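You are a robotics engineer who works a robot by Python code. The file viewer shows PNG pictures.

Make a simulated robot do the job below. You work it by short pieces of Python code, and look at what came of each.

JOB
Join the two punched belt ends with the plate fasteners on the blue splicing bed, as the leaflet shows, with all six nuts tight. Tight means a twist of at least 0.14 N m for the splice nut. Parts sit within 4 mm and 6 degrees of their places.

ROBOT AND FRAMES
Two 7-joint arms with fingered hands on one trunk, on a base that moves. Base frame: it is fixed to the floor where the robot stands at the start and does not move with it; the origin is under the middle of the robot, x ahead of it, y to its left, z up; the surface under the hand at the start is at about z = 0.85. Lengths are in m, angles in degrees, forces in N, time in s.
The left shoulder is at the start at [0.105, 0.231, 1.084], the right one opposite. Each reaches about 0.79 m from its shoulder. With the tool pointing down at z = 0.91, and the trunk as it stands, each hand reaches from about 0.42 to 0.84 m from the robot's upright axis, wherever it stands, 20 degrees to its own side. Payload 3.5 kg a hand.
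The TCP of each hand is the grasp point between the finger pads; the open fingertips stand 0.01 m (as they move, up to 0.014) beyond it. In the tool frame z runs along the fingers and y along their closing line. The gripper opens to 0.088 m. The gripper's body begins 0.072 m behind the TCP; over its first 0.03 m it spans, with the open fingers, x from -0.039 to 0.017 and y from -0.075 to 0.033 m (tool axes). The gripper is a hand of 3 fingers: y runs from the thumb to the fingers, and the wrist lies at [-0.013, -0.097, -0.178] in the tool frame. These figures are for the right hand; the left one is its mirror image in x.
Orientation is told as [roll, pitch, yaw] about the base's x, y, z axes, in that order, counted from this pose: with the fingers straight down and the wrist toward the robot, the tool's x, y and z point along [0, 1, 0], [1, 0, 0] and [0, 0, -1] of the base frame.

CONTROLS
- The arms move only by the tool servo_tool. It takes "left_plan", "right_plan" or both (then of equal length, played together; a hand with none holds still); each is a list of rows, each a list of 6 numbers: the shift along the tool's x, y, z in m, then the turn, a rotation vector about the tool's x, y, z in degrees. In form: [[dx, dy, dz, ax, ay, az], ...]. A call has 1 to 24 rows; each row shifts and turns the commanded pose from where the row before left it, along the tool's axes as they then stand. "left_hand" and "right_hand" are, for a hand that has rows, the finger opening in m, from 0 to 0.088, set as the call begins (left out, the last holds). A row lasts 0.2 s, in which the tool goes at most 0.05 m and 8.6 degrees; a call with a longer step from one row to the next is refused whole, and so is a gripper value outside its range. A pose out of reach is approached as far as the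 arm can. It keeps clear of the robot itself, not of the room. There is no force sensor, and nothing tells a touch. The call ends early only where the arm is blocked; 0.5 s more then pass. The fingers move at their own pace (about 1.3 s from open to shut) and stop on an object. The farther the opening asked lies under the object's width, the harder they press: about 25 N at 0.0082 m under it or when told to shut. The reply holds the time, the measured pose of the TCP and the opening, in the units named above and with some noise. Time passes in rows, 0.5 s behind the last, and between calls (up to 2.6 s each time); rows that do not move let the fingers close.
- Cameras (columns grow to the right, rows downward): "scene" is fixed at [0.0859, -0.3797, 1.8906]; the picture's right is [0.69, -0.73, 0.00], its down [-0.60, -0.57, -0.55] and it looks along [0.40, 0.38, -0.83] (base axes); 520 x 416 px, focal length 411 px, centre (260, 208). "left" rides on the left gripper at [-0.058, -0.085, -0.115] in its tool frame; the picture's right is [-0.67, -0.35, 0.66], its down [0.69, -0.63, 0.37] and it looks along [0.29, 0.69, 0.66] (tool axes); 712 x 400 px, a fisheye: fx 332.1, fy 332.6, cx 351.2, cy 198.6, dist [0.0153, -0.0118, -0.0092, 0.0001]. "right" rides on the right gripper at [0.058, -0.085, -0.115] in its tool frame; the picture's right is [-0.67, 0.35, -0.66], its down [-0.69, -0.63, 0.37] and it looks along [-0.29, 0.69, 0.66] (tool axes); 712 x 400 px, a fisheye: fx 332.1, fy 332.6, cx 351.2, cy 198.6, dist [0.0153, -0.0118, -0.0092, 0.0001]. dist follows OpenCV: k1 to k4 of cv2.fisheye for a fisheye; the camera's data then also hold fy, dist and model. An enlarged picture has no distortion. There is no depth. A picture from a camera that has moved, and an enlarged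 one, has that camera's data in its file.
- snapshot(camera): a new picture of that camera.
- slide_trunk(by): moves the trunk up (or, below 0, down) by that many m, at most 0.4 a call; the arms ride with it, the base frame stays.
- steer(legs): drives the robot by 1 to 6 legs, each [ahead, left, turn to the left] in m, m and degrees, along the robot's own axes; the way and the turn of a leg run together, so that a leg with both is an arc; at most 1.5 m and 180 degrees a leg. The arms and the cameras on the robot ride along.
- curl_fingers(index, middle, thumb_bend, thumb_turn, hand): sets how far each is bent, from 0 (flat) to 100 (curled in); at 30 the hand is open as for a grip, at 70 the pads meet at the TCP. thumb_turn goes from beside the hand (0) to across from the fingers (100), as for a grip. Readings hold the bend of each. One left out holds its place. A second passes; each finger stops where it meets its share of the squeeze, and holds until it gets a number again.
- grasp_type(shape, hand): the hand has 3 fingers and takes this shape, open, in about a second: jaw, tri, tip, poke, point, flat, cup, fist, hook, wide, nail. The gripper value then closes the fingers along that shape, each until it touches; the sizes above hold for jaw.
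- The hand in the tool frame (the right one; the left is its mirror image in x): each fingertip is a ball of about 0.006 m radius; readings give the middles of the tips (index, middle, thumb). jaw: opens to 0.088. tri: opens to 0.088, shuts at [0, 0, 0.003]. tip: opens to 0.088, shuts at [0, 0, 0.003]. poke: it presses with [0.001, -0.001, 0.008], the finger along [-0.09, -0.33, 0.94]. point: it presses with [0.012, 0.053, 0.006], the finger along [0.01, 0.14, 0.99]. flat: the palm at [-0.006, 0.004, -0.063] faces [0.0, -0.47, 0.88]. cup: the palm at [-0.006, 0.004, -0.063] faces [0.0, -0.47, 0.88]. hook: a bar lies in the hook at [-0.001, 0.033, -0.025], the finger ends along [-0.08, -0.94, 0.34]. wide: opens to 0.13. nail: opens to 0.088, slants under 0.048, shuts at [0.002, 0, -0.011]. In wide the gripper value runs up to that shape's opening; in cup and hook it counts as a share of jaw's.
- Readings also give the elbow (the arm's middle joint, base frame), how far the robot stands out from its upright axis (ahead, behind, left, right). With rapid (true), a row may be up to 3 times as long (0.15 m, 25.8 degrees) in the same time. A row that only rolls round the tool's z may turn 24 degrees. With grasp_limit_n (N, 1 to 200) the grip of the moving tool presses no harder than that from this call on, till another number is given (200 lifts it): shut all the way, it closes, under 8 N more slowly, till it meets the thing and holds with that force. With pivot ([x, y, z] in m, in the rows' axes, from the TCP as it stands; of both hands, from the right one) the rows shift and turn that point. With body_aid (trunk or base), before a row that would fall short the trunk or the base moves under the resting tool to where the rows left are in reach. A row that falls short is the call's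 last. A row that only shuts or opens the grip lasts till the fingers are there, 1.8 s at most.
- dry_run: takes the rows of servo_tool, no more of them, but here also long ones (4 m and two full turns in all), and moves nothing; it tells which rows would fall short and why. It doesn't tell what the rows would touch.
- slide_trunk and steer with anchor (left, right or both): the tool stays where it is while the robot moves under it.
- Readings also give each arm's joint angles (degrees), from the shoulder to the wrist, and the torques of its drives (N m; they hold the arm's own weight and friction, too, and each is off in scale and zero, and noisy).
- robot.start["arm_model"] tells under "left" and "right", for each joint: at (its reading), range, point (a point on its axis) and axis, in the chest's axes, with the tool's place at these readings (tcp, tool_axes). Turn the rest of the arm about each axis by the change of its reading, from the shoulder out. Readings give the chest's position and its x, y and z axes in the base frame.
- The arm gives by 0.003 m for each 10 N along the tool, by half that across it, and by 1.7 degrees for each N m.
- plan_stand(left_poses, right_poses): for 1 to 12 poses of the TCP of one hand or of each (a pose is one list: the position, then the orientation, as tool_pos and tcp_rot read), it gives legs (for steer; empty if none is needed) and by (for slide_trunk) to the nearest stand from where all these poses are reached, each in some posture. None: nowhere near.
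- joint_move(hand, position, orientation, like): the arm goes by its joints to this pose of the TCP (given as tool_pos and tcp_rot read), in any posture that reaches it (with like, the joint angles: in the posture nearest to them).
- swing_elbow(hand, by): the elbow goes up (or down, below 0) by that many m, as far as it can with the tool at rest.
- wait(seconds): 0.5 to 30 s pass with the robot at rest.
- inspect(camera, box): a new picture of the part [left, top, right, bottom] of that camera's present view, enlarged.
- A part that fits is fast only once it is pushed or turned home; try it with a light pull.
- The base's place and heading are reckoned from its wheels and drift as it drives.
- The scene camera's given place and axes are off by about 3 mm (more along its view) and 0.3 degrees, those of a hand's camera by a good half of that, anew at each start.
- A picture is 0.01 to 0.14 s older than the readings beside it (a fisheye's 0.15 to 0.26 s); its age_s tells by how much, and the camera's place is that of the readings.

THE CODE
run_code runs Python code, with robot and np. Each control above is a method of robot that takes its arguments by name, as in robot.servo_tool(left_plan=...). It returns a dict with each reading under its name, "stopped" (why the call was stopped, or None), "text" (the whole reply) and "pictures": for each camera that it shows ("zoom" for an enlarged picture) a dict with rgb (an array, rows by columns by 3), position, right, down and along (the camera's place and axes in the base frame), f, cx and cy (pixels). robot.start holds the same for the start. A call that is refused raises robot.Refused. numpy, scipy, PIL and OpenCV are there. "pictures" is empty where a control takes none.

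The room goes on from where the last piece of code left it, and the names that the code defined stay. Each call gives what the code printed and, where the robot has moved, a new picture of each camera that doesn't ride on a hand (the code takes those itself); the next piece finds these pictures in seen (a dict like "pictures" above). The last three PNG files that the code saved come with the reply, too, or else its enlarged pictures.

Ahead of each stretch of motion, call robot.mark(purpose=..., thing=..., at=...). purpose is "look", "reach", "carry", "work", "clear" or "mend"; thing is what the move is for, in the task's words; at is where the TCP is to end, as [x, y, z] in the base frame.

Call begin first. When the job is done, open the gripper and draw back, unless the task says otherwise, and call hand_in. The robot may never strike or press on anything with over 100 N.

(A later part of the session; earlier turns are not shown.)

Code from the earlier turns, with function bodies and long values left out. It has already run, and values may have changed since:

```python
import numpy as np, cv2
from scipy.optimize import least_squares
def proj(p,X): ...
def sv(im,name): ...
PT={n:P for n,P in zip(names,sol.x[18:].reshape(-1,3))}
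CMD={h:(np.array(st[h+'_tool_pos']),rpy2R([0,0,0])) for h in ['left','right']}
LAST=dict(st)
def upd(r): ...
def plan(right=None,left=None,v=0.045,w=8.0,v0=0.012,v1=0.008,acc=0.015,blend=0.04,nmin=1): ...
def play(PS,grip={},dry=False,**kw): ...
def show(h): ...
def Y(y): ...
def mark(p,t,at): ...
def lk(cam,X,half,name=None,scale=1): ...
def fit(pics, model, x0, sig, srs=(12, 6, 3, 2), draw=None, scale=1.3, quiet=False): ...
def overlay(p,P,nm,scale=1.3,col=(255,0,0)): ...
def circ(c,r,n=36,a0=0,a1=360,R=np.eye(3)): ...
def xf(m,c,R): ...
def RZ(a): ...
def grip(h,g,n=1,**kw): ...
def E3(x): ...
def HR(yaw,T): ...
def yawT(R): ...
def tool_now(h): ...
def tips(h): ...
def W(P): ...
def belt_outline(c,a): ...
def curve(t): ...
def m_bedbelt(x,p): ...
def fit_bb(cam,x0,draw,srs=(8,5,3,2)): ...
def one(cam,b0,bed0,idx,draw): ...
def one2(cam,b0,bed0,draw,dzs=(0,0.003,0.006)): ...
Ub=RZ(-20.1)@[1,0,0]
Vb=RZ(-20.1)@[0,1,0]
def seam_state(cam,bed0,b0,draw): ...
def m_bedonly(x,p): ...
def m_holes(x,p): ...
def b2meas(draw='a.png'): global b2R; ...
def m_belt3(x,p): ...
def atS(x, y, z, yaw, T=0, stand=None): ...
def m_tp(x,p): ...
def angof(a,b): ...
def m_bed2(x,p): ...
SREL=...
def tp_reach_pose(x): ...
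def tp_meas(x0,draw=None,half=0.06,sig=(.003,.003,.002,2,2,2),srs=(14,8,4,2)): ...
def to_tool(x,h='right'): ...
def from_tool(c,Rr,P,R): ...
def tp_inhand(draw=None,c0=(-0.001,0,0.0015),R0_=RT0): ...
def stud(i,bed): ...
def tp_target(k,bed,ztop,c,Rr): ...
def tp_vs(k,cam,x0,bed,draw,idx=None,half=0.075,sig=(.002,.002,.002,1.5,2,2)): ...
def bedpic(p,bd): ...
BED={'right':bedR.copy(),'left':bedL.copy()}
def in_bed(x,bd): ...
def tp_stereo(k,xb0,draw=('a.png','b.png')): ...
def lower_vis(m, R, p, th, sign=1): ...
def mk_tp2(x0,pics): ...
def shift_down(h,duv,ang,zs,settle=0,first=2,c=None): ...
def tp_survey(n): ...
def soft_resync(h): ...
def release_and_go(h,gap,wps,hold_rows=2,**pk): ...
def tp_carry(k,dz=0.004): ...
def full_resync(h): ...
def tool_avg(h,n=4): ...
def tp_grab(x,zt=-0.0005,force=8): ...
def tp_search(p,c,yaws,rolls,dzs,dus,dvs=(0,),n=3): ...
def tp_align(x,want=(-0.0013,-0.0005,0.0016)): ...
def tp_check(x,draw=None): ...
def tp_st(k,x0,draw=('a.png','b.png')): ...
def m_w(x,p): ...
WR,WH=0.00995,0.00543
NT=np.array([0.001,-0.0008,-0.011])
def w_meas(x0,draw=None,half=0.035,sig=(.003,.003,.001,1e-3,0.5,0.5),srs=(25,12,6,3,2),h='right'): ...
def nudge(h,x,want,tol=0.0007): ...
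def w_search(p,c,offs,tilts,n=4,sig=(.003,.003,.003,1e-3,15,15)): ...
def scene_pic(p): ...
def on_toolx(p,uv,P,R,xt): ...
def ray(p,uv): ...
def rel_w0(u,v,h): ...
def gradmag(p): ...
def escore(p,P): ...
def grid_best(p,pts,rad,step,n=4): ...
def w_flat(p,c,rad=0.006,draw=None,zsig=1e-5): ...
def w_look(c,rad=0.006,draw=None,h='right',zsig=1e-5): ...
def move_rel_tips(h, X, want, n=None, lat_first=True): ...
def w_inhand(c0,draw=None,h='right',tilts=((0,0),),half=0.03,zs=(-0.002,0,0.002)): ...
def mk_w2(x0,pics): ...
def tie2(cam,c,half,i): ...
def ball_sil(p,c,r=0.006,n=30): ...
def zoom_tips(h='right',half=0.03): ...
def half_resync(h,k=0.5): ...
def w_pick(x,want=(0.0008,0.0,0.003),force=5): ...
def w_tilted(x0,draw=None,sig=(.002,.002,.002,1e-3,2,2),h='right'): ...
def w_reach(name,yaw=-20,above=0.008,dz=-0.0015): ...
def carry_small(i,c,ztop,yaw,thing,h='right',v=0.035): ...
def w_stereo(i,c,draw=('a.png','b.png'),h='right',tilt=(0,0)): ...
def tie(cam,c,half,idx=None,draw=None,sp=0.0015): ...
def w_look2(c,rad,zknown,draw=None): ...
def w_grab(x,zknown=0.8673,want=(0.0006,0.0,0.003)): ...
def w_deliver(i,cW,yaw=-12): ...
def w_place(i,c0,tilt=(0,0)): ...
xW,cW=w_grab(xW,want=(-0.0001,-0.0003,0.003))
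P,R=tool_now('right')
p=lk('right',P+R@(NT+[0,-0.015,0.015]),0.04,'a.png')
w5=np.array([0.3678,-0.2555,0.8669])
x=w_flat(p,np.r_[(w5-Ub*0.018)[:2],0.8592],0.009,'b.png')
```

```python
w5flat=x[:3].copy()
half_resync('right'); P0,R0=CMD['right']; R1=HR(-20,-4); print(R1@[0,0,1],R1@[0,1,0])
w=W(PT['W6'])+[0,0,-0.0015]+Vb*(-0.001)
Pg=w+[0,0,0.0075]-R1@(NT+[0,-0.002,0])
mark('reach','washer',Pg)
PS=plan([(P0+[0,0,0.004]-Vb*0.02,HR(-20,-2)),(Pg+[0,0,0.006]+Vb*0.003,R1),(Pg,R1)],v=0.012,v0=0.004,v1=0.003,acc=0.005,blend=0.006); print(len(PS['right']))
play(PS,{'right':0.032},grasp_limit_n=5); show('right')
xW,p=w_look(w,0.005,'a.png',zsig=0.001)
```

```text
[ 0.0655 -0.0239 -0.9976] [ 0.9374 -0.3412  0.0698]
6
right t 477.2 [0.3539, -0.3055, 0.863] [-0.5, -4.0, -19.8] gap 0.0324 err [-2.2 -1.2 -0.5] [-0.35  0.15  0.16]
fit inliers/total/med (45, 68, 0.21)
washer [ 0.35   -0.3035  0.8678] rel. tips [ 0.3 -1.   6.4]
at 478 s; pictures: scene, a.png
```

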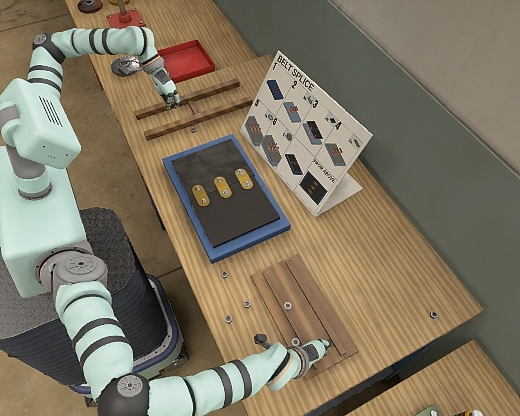

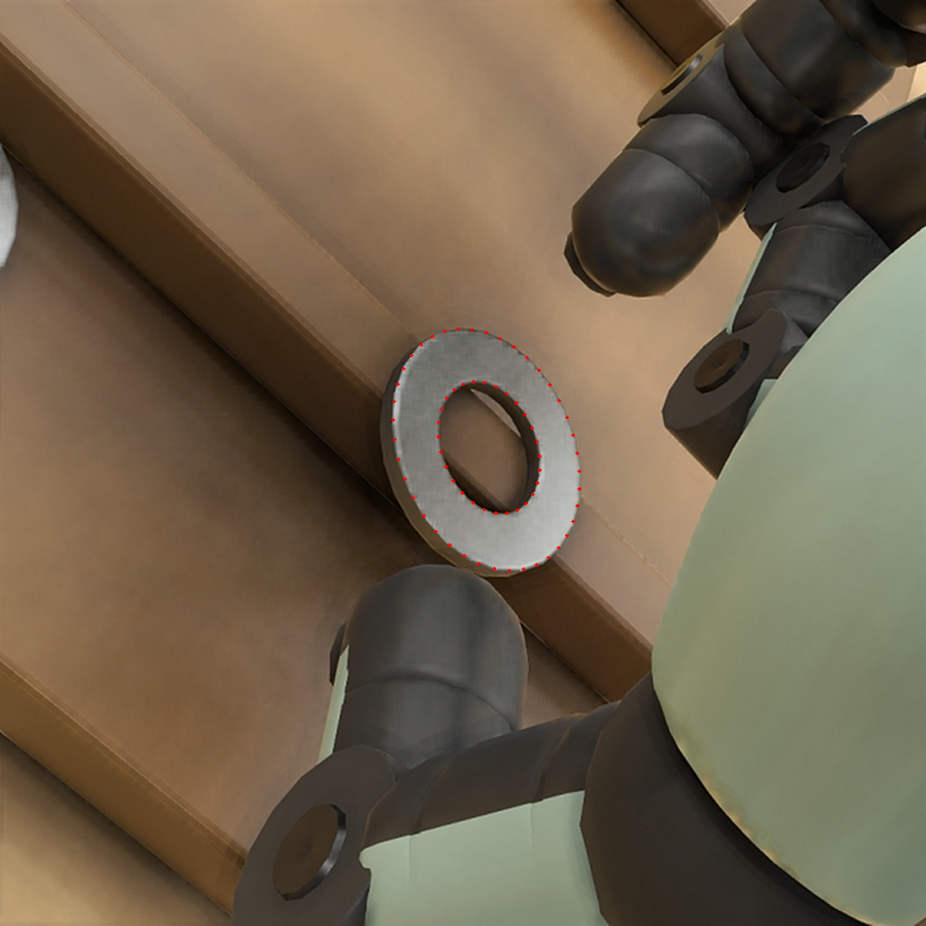

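```python
xW,cW=w_grab(xW,want=(0.0,-0.0025,0.0033))
```

```text
fit inliers/total/med (46, 68, 0.31)
size z 0.8681 washer [ 0.3502 -0.3037  0.8677] rel. tips [ 0.1 -0.7  6.5]
fit inliers/total/med (51, 68, 0.3)
size z 0.8679 washer [ 0.3518 -0.3034  0.8676] rel. tips [ 0.4 -1.5  4.2]
right t 483.7 [0.3536, -0.3038, 0.8602] [-0.5, -4.0, -19.8] gap 0.0163 err [-1.6 -0.8  0.5] [-0.42  0.16  0.2 ]
[73.0, 94.0, 50.0, 100.0] [[0.0019, 0.0123, -0.0104], [-0.0072, -0.0025, -0.0406], [0.0026, -0.0171, -0.0118]]
right t 484.5 [0.3527, -0.3056, 0.8657] [-0.5, -3.8, -19.8] gap 0.0153 err [-2.1 -1.   0.2] [-0.36  0.1   0.12]
[[0.0025, 0.0107, -0.0099], [-0.0069, -0.0034, -0.0413], [0.0026, -0.0171, -0.0118]]
fit inliers/total/med (35, 68, 0.24)
washer [  0.3512  -0.304    0.872  -19.8768  -0.6952  -4.4611] rel. tips [-0.4 -1.7  4.7]
at 485 s; pictures: scene, c.png
```

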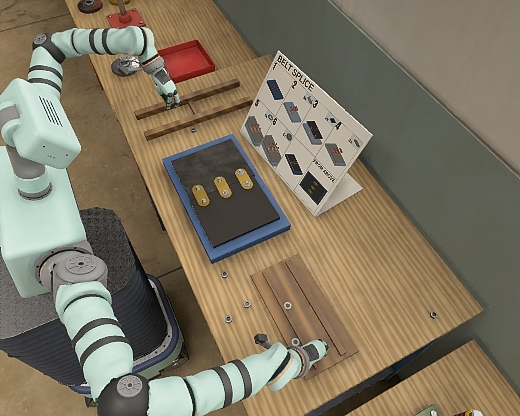

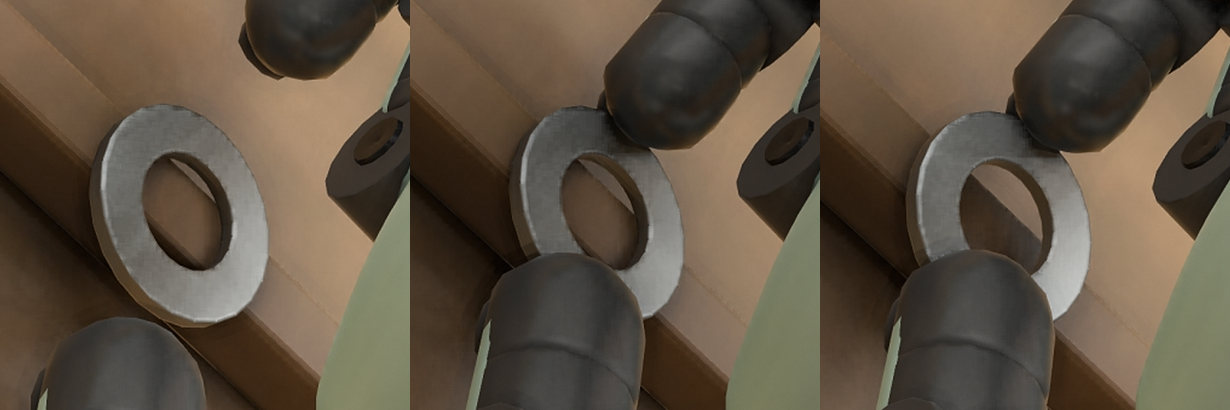

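```python
def w_deliver(i,cW,yaw=-12,dT=4):
    x,c=w_inhand(cW,None,tilts=((xW[4],xW[5]),),zs=(-0.0005,0.0005))
    assert np.abs(c-cW).max()<0.0013 and abs(x[5]-xW[5])<4, 'creeping'
    carry_small(i,c,0.028+0.009,yaw,'washer')
    return w_place(i,c,(x[4],x[5]+dT))
e=w_deliver(1,cW)
```

```text
fit inliers/total/med (31, 68, 0.19)
washer [  0.3515  -0.3041   0.8721 -19.88    -1.1355  -4.272 ] rel. tips [-0.4 -1.5  4.9]
right t 493.1 [0.5585, 0.2209, 0.9121] [0.2, 0.0, -12.2] gap 0.012 err [ 1.2 -0.6  2.1] [ 0.27 -0.04 -0.17]
right tied [  0.5452   0.199    0.8805 -20.0107] (29, 120, 0.2)
left tied [  0.5476   0.1985   0.8794 -20.0306] (70, 120, 0.2)
fit inliers/total/med (88, 164, 0.27)
washer-stud [-0.1  0.2 11.6] tilt [-8.4  6.6] (from the hand alone [ 1.3 -0.1 10.8] )
right t 497.3 [0.5564, 0.2223, 0.8914] [0.2, 0.1, -12.2] gap 0.0087 err [ 1.5  0.1 -1.8] [ 0.17 -0.08 -0.2 ]
at 497 s; pictures: scene, a.png, b.png
```

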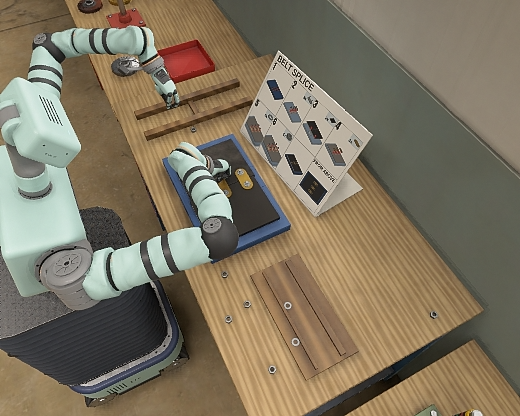

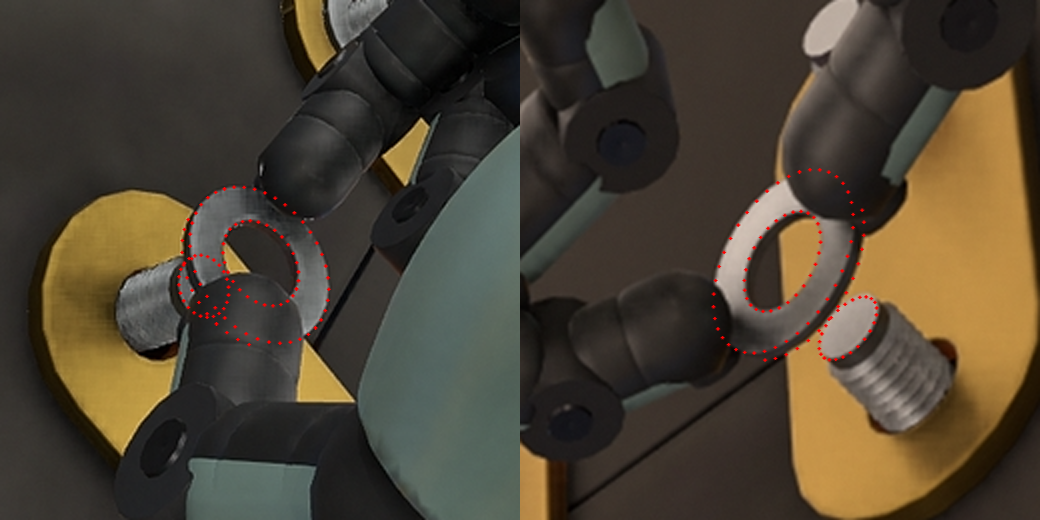

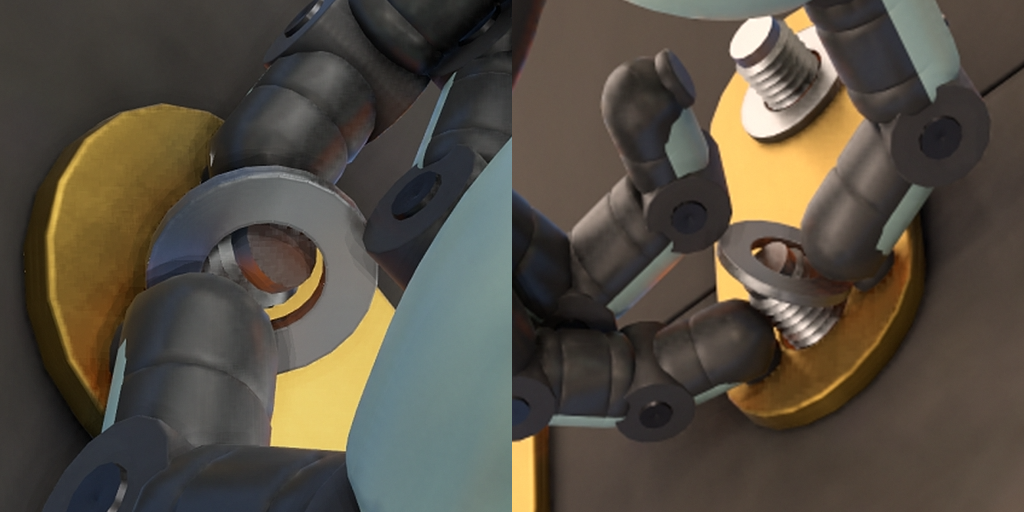

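```python
i=1
ps=[tie2('right',SREL[i]*[0.45,0.4,1],0.06,i),tie2('left',SREL[i]*[0.6,0.5,1],0.06,i)]
res=[]
for roll in (-30,-15,0,15,30):
  for pit in (-25,-40,-55):
    x0=np.r_[SREL[i]+[-0.001,-0.001,0.0],0,roll,pit]; pts=m_w(x0,None)[0]
    g=np.arange(-0.0048,0.0049,0.0006); D=np.array([[a,b,z] for a in g for b in g for z in g])
    s=sum(escore(p,pts[None]+D[:,None]) for p in ps)
    for k in np.argsort(-s)[:2]:
        x,q=fit(ps,m_w,x0+np.r_[D[k],0,0,0],[.002,.002,.002,1e-3,8,8],srs=(10,6,3,2),quiet=True); res.append((q[0],x))
res.sort(key=lambda t:-t[0])
for r_ in res[:5]: print(r_[0],((r_[1][:3]-SREL[i])*1000).round(1),r_[1][4:].round(1))
x=res[0][1]; xw=x
for p,nm in zip(ps,('a.png','b.png')): overlay(p,np.vstack([m_w(x,p)[0],circ(SREL[i],0.0039,24)[0]]),nm,1.5)
print('normal',E3(x)[:,2]); r=upd(robot.servo_tool(right_plan=[[0]*6])) if False else None
print(((tips('right')-BED['right'][:3])@RZ(-20)-SREL[i]).round(4))
```

```text
right tied [  0.5467   0.2009   0.8791 -19.7294] (29, 120, 0.12)
left tied [  0.5477   0.198    0.8791 -20.0263] (53, 120, 0.19)
40 [3.5 4.2 0.8] [ 35.4 -27.6]
36 [ 0.8 -2.7 -4.7] [-27.9 -59.7]
35 [ 0.4 -3.3 -5.6] [-35.3 -14.6]
35 [ 0.3 -3.2 -5.6] [-35.6 -14.7]
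34 [ 0.7 -2.7 -4.7] [-26.5 -61.9]
normal [-0.3773 -0.5791  0.7227]
[[ 0.0111  0.0038 -0.0065]
 [ 0.0009 -0.0082  0.0252]
 [-0.0113 -0.0007 -0.0052]]
at 502 s; pictures: a.png, b.png
```

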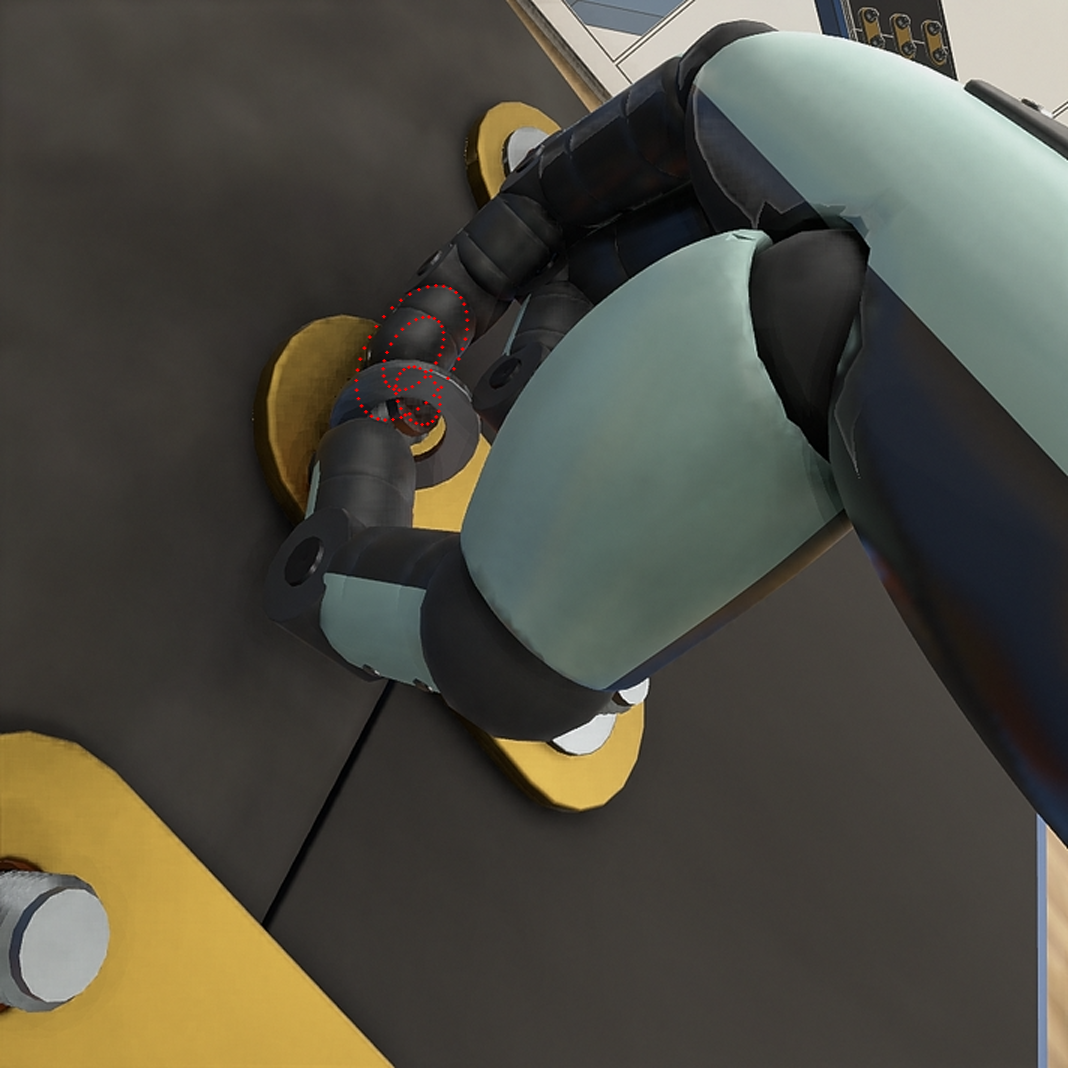

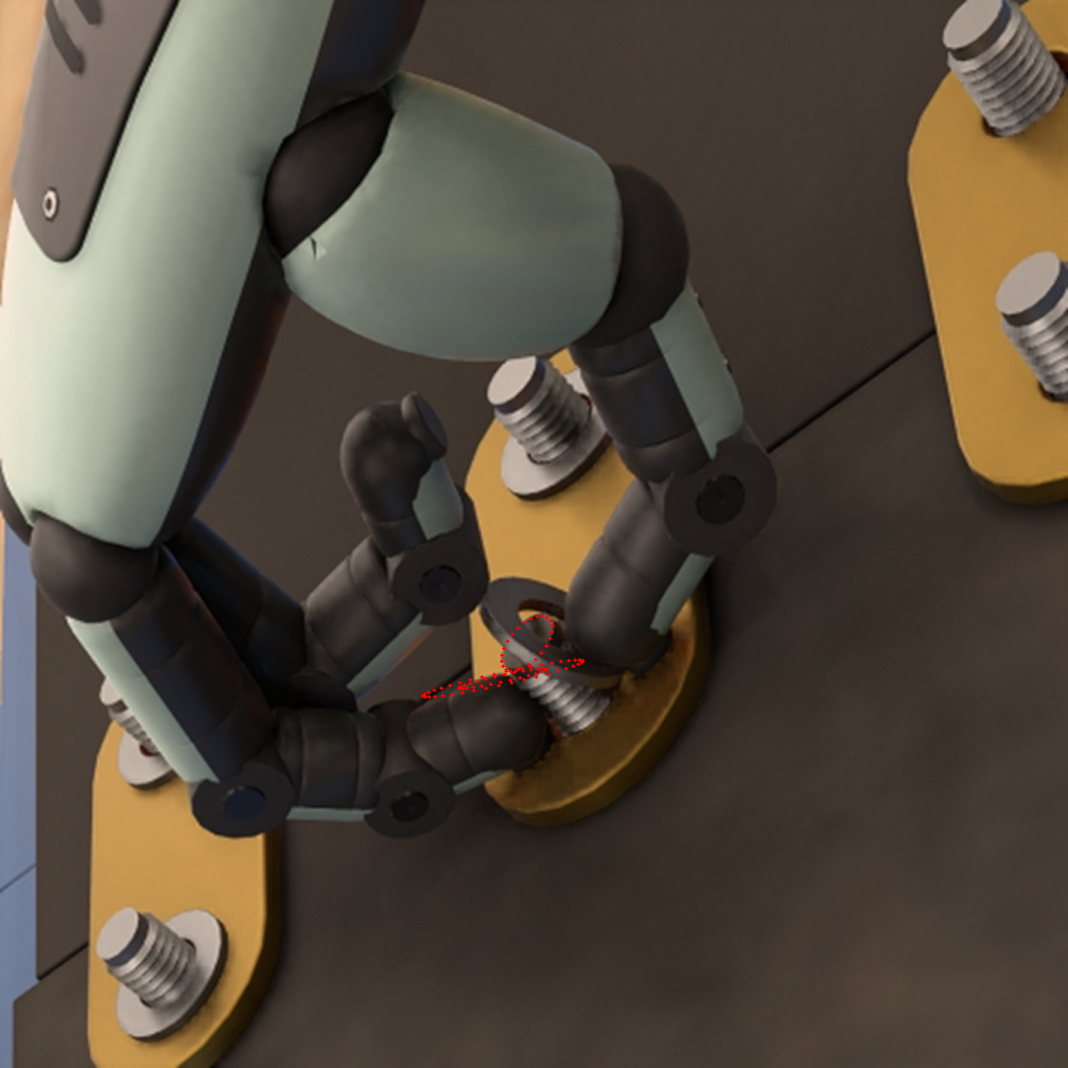

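```python
ptsR=np.array([(333,420),(352,384),(375,369),(405,365),(440,373),(465,396),(479,430),(470,462),(445,482),(420,489)])/1.5
holR=np.array([(372,409),(400,397),(425,403),(443,425),(440,447),(420,457)])/1.5
ptsL=np.array([(484,603),(491,585),(515,578),(545,584),(565,595),(500,630),(525,655),(560,672),(600,678)])/1.5
holL=np.array([(519,608),(530,600),(550,603),(524,625),(545,644)])/1.5
def ring_res(x):
    out=[]
    X=np.r_[x[:3],0,x[3],x[4]]
    for p,a,b in ((ps[0],ptsR,holR),(ps[1],ptsL,holL)):
        for r_,q in ((WR,a),(WH,b)):
            uv=proj(p,xf(circ([0,0,0],r_,720),X[:3],E3(X))[0]); out+=list(np.linalg.norm(uv[None]-q[:,None],axis=2).min(1))
    return np.array(out)
res=[]
for roll in (-30,0,30):
    for pit in (-40,-60):
        s=least_squares(ring_res,np.r_[SREL[1]+[-0.004,0,0.002],roll,pit],x_scale=[.001,.001,.001,5,5],diff_step=1e-3); res.append((s.cost,s.x))
res.sort(key=lambda t:t[0]); x=res[0][1]; xw=np.r_[x[:3],0,x[3],x[4]]; print(res[0][0],((x[:3]-SREL[1])*1000).round(1),x[3:],'normal',E3(xw)[:,2])
for p,nm in zip(ps,('a.png','b.png')): overlay(p,np.vstack([m_w(xw,p)[0],circ(SREL[1],0.0039,24)[0]]),nm,1.5)
```

```text
19.918102164342784 [-3.1 -2.6 -2.9] [  7.6673 -63.4394] normal [-0.8865 -0.1334  0.4431]
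at 502 s; pictures: a.png, b.png
```

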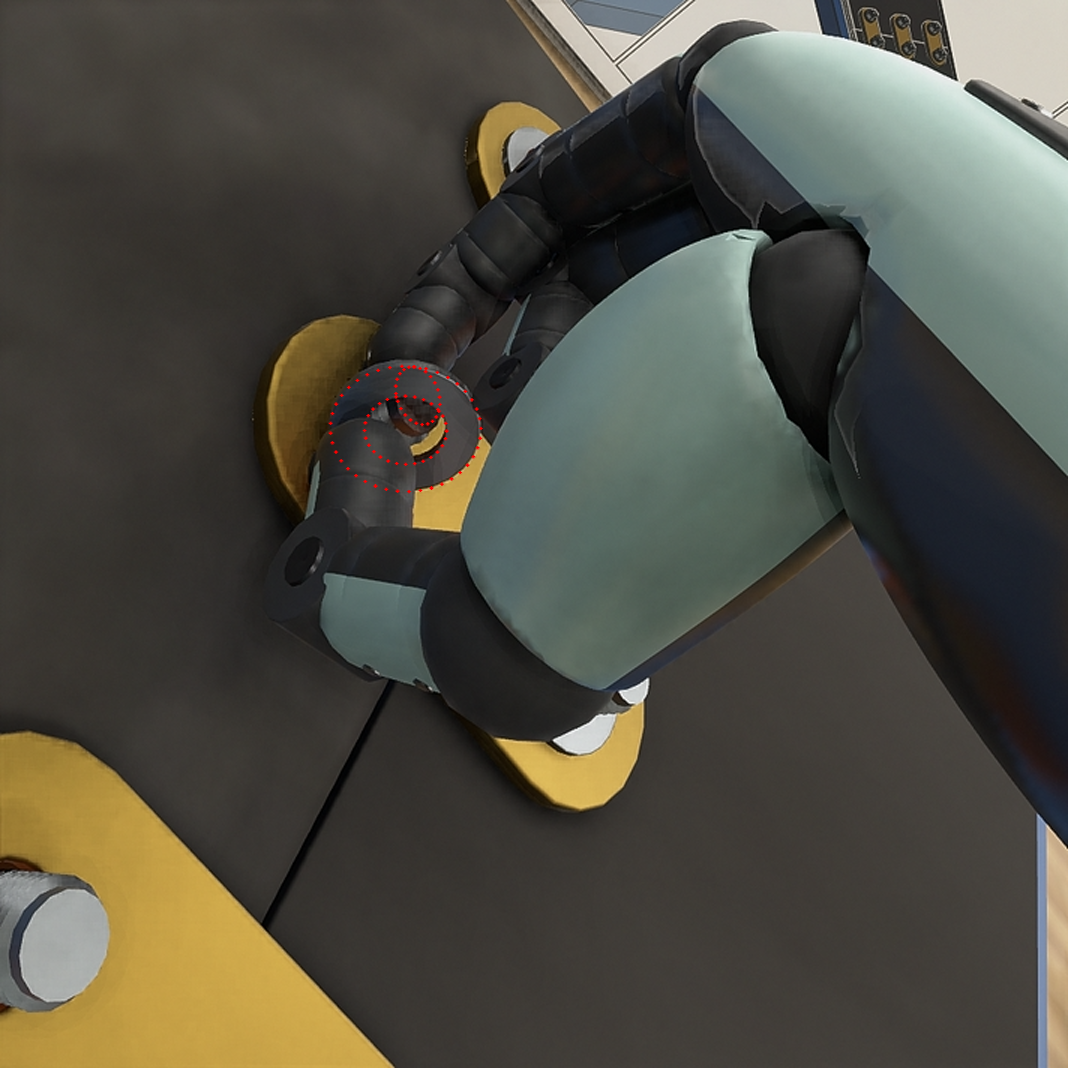

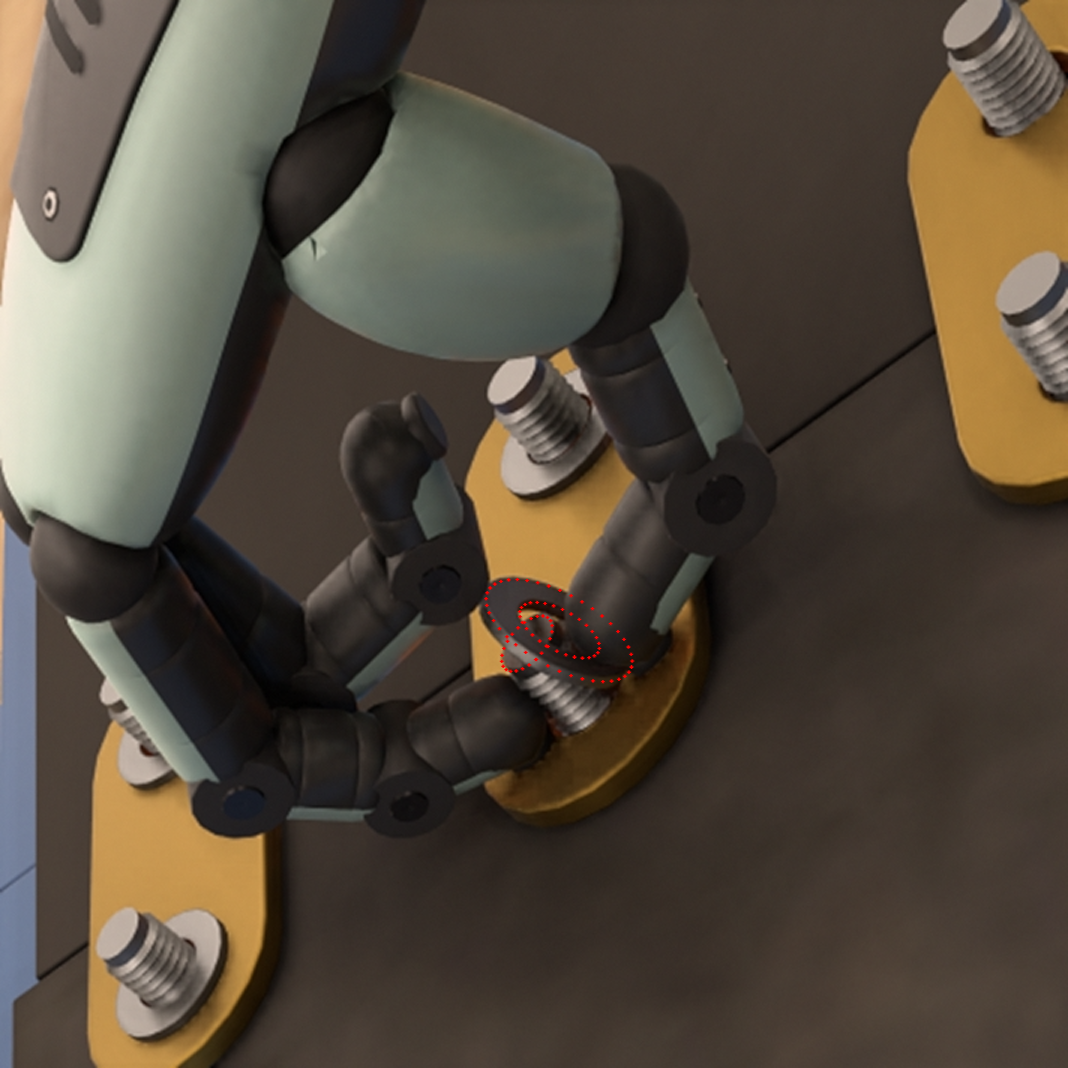

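```python
mark('mend','washer',CMD['right'][0])
grip('right',0.032,n=2)
Z=zoom_tips(); pl=lk('left',stud(1,BED['left']),0.035)
sv(np.hstack([Z[0]['rgb'],pl['rgb']]),'b.png')
```

```text
right t 503.6 [0.5564, 0.2223, 0.8915] [0.2, 0.1, -12.2] gap 0.032 err [ 1.5  0.1 -1.8] [ 0.2  -0.07 -0.21]
[64.0, 93.0, 45.0, 100.0] [[0.001, 0.0217, -0.01], [-0.0067, -0.0041, -0.0399], [0.0013, -0.0232, -0.0115]]
at 504 s; pictures: scene, b.png
```

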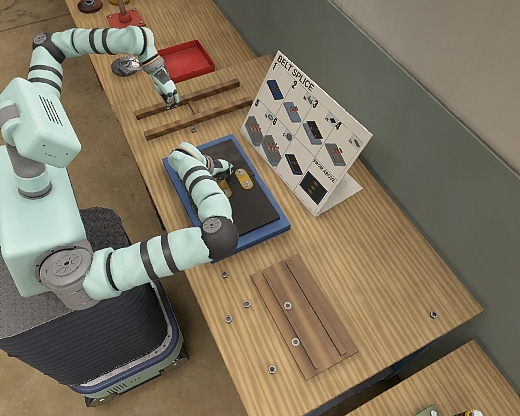

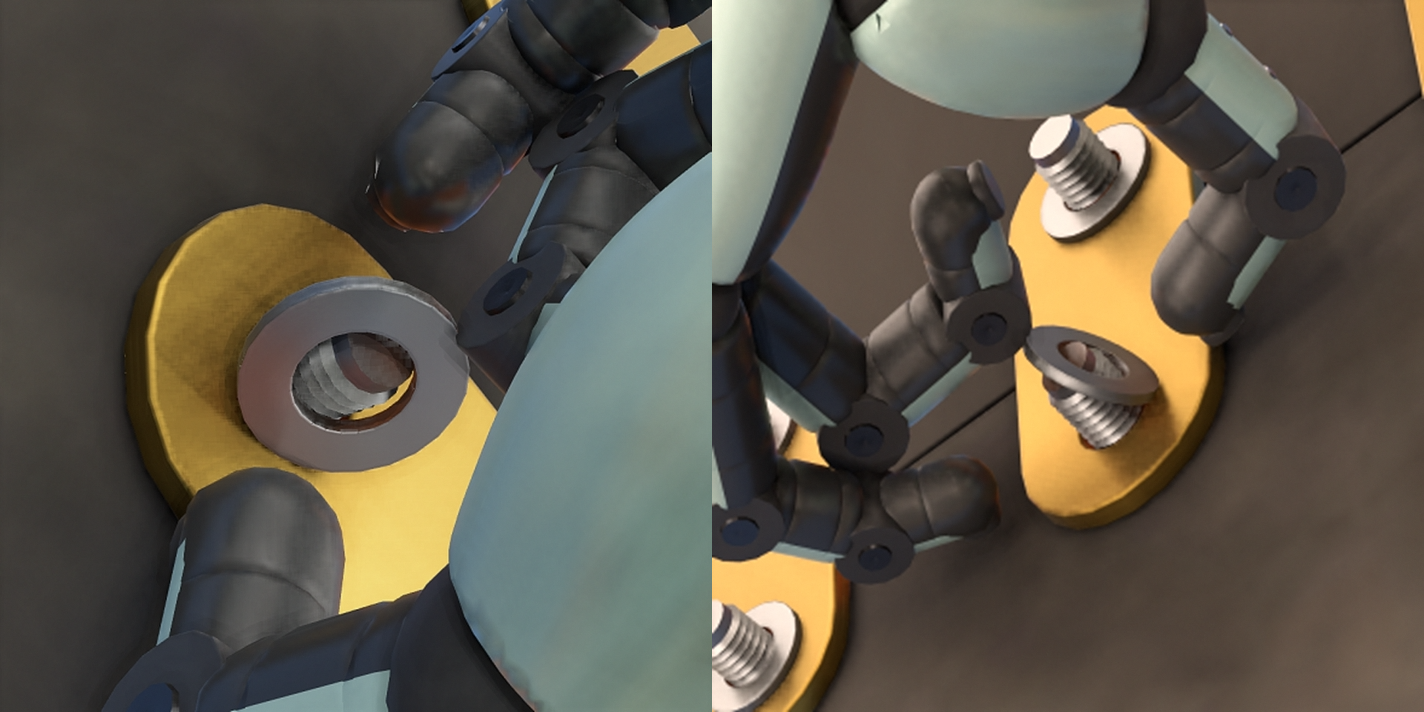

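```python
i=1
ps=[tie2('right',SREL[i]*[0.45,0.4,1],0.06,i),tie2('left',SREL[i]*[0.6,0.5,1],0.06,i)]
def ring_fit(ps,x0,rolls,pits,rad=0.003):
    res=[]
    for roll in rolls:
      for pit in pits:
        x1=np.r_[x0[:3],0,roll,pit]; pts=m_w(x1,None)[0]
        g=np.arange(-rad,rad+1e-6,0.0005); D=np.array([[a,b,z] for a in g for b in g for z in g])
        s=sum(escore(p,pts[None]+D[:,None]) for p in ps)
        for k in np.argsort(-s)[:2]:
            x,q=fit(ps,m_w,x1+np.r_[D[k],0,0,0],[.002,.002,.002,1e-3,6,6],srs=(8,4,2),quiet=True); res.append((q[0],x))
    res.sort(key=lambda t:-t[0])
    for r_ in res[:3]: print(r_[0],((r_[1][:3]-SREL[i])*1000).round(1),r_[1][4:].round(1))
    return res[0][1]
xw=ring_fit(ps,SREL[1]+[-0.0045,-0.0015,-0.002],(0,8,16),(-50,-57,-64))
print('normal',E3(xw)[:,2])
for p,nm in zip(ps,('a.png','b.png')): overlay(p,np.vstack([m_w(xw,p)[0],circ(SREL[1],0.0039,24)[0]]),nm,1.3)
```

```text
right tied [  0.5464   0.2006   0.8792 -20.0213] (29, 120, 0.15)
left tied [  0.5476   0.198    0.8792 -20.0406] (54, 120, 0.19)
83 [-3.4 -1.7 -3.1] [ 16.3 -59.4]
81 [-3.4 -1.7 -3.1] [ 16.2 -59.6]
80 [-3.4 -1.7 -3.1] [ 16.4 -59.4]
normal [-0.8265 -0.2802  0.4882]
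at 506 s; pictures: a.png, b.png
```

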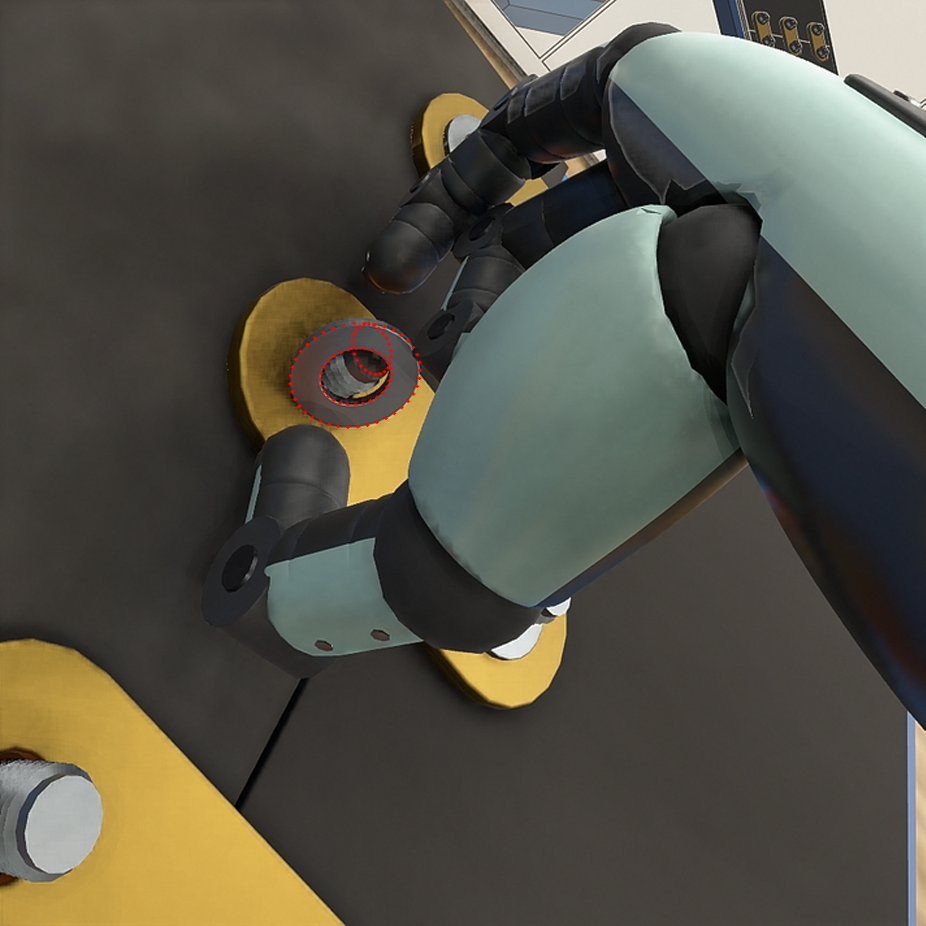

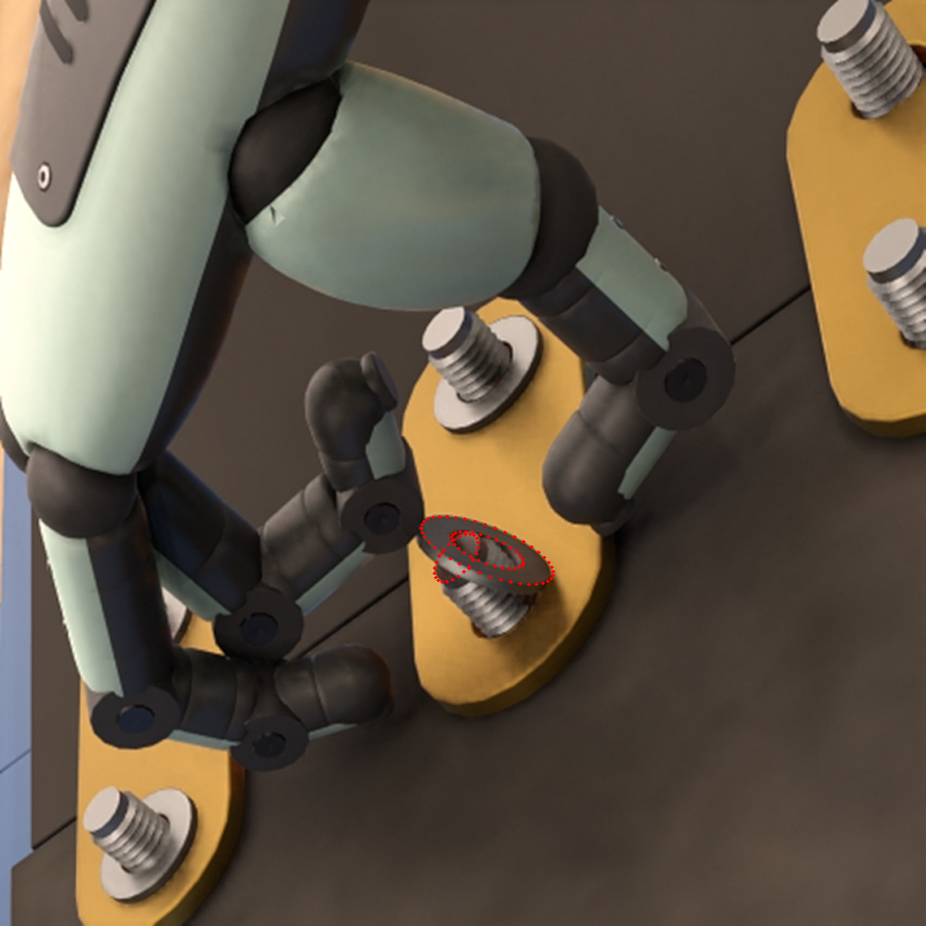

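```python
bd=np.r_[0.5464,0.2006,0.8792,-20.0]; S=stud(1,bd); sdir=RZ(-20+18.7)@[1,0,0]; ldir=RZ(-20+18.7)@[0,1,0]
P,R=tool_now('right'); P0,R0=CMD['right']; TB=np.array([0.001,-0.0228,-0.0113])
tb=P+R@TB; print('thumb',((tb-S)@np.c_[sdir,ldir,[0,0,1]]*1000).round(1))
offs=P0-P; Rn=Y(-2)
def thumb_at(s,z,l=0,R_=Rn): return (S+sdir*s+ldir*l+[0,0,z]-R_@TB+offs,R_)
s0,l0,z0=(tb-S)@np.c_[sdir,ldir,[0,0,1]]
seq=[thumb_at(s0,z0+0.005,l0,R0),thumb_at(-0.018,0.005,l0*0.5,Y(-7)),thumb_at(-0.012,0.0078),thumb_at(-0.007,0.008),thumb_at(-0.004,0.008),thumb_at(-0.001,0.008)]
mark('mend','washer',seq[-1][0])
play({'right':seq}); show('right')
def two_views(i,name='b.png',half=0.03):
    a=lk('right',stud(i,BED['right']),half); b=lk('left',stud(i,BED['left']),half)
    sv(np.hstack([cv2.resize(a['rgb'],(600,600)),cv2.resize(b['rgb'],(600,600))]),name)
two_views(1)
```

```text
thumb [-19.7   2.8  -5.5]
right t 510.0 [0.5771, 0.2217, 0.9071] [-0.1, 0.4, -2.2] gap 0.0321 err [ 0.6 -0.5  0.1] [ 0.03  0.28 -0.11]
at 510 s; pictures: scene, b.png
```

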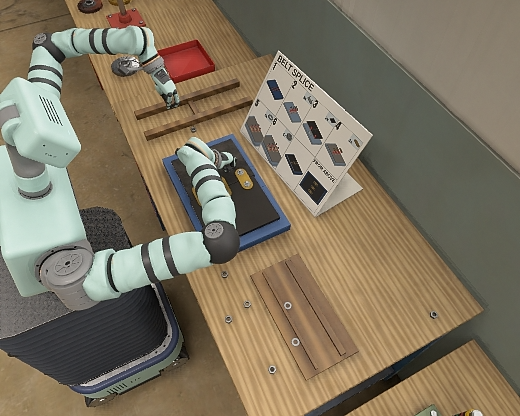

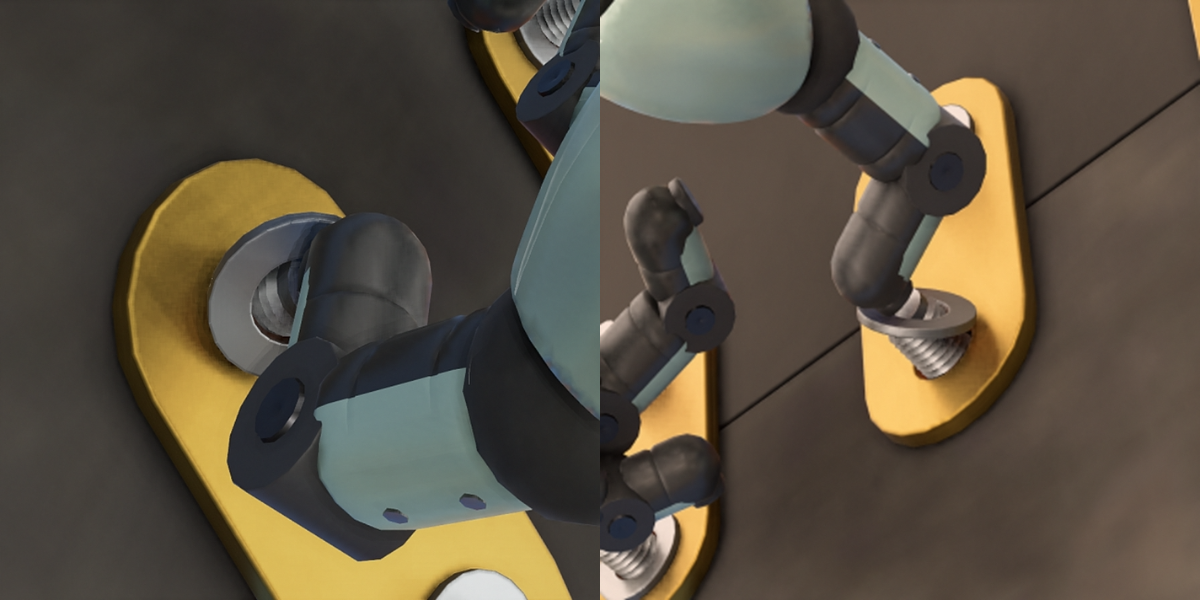

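```python
seq=[thumb_at(0.001,0.0078),thumb_at(0.0025,0.0075)]
mark('mend','washer',seq[-1][0])
play({'right':seq}); show('right'); two_views(1)
```

```text
right t 511.0 [0.5814, 0.2216, 0.9045] [0.0, 0.4, -2.2] gap 0.0321 err [ 2.3 -0.9  0.6] [ 0.05  0.28 -0.03]
at 511 s; pictures: scene, b.png
```

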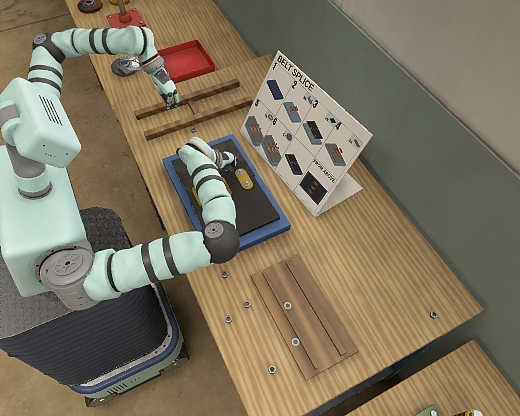

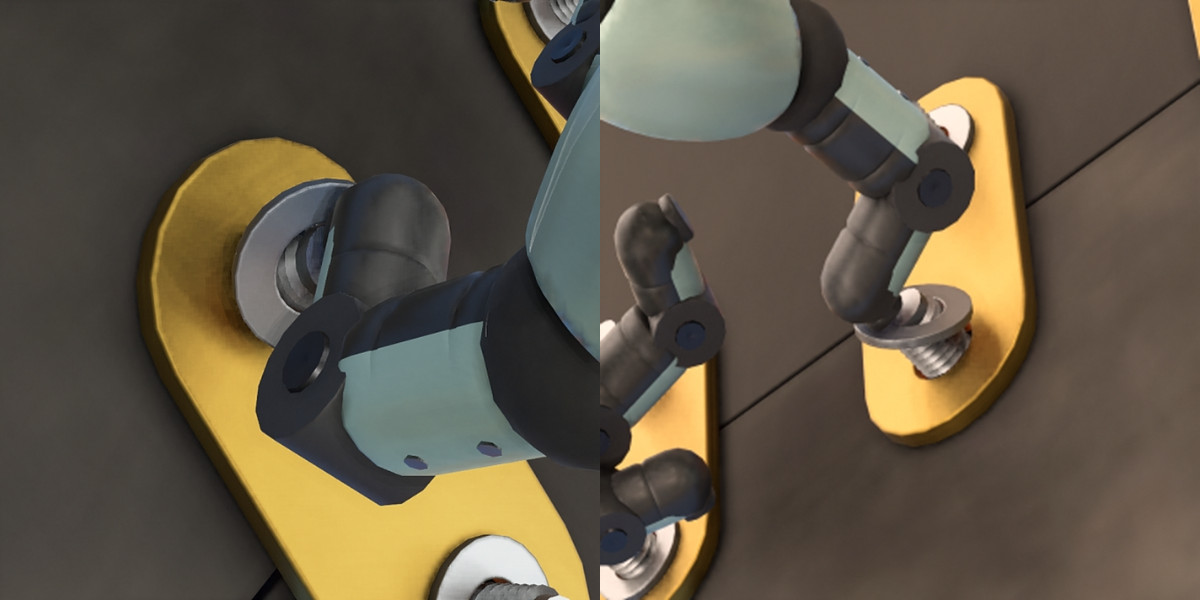

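```python
seq=[thumb_at(0.0045,0.007),thumb_at(0.006,0.0062)]
mark('mend','washer',seq[-1][0])
play({'right':seq}); show('right'); two_views(1)
```

```text
right t 511.8 [0.5834, 0.2214, 0.9032] [-0.1, 0.4, -2.2] gap 0.0321 err [ 0.9 -0.7 -0.1] [ 0.11  0.37 -0.04]
at 512 s; pictures: scene, b.png
```

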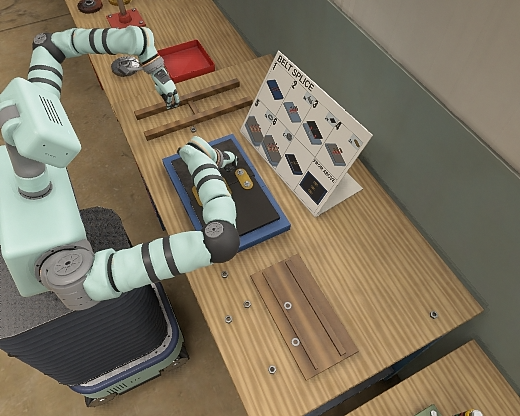

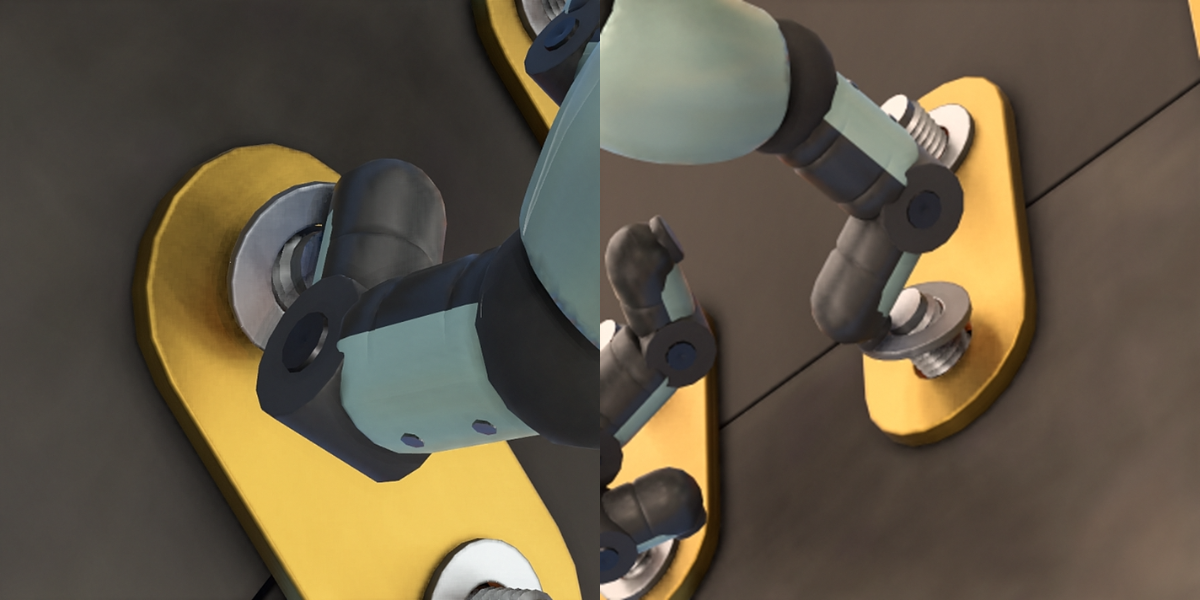

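```python
seq=[thumb_at(0.0075,0.0052),thumb_at(0.0087,0.0042)]
mark('mend','washer',seq[-1][0])
play({'right':seq}); show('right'); two_views(1)
```

```text
right t 512.7 [0.5856, 0.2218, 0.902] [0.0, 0.4, -2.2] gap 0.0321 err [0.4 0.5 0.3] [ 0.04  0.36 -0.01]
at 513 s; pictures: scene, b.png
```

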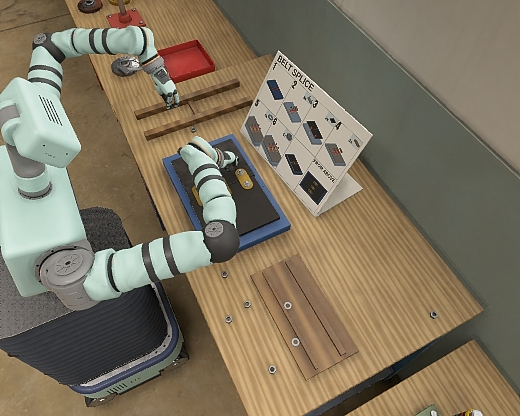

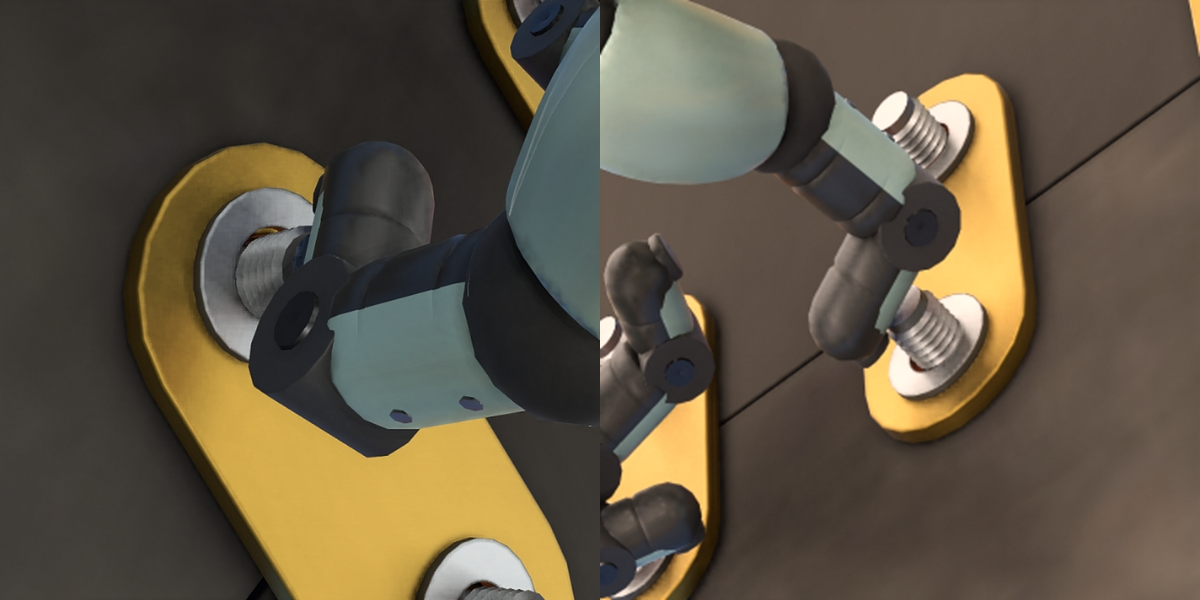

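```python
def flat_reach(w,first=0.04,hold_rows=0):
    half_resync('right'); P0,R0=CMD['right']; R1=HR(70,-3)
    Pg=w+[0,0,0.0095]-R1@NT
    mark('reach','washer',Pg)
    release_and_go('right',0.032,[(P0+[0,0,first],Y(yawT(R0)[0]+5)),(Pg+[0,0,0.06],HR(66,-3)),(Pg,R1)],hold_rows=hold_rows,v=0.045,v0=0.01,v1=0.003,acc=0.011,blend=0.03)
    return w_look(w,0.005,'a.png',zsig=0.001)
w3=W(PT['W3'])+[0,0,-0.0015]+Ub*0.0008
xW,p=flat_reach(w3)
pl=lk('left',stud(1,BED['left']),0.09,'b.png')
```

```text
15 rows: ['every row is in reach']
right t 518.9 [0.414, -0.1763, 0.8556] [-0.1, -3.3, 69.9] gap 0.0316 err [-1.5  1.  -2.7] [ 0.34 -0.17 -0.07]
fit inliers/total/med (40, 68, 0.28)
washer [ 0.4128 -0.1771  0.858 ] rel. tips [-1.2 -1.   8.5]
at 520 s; pictures: scene, a.png, b.png
```

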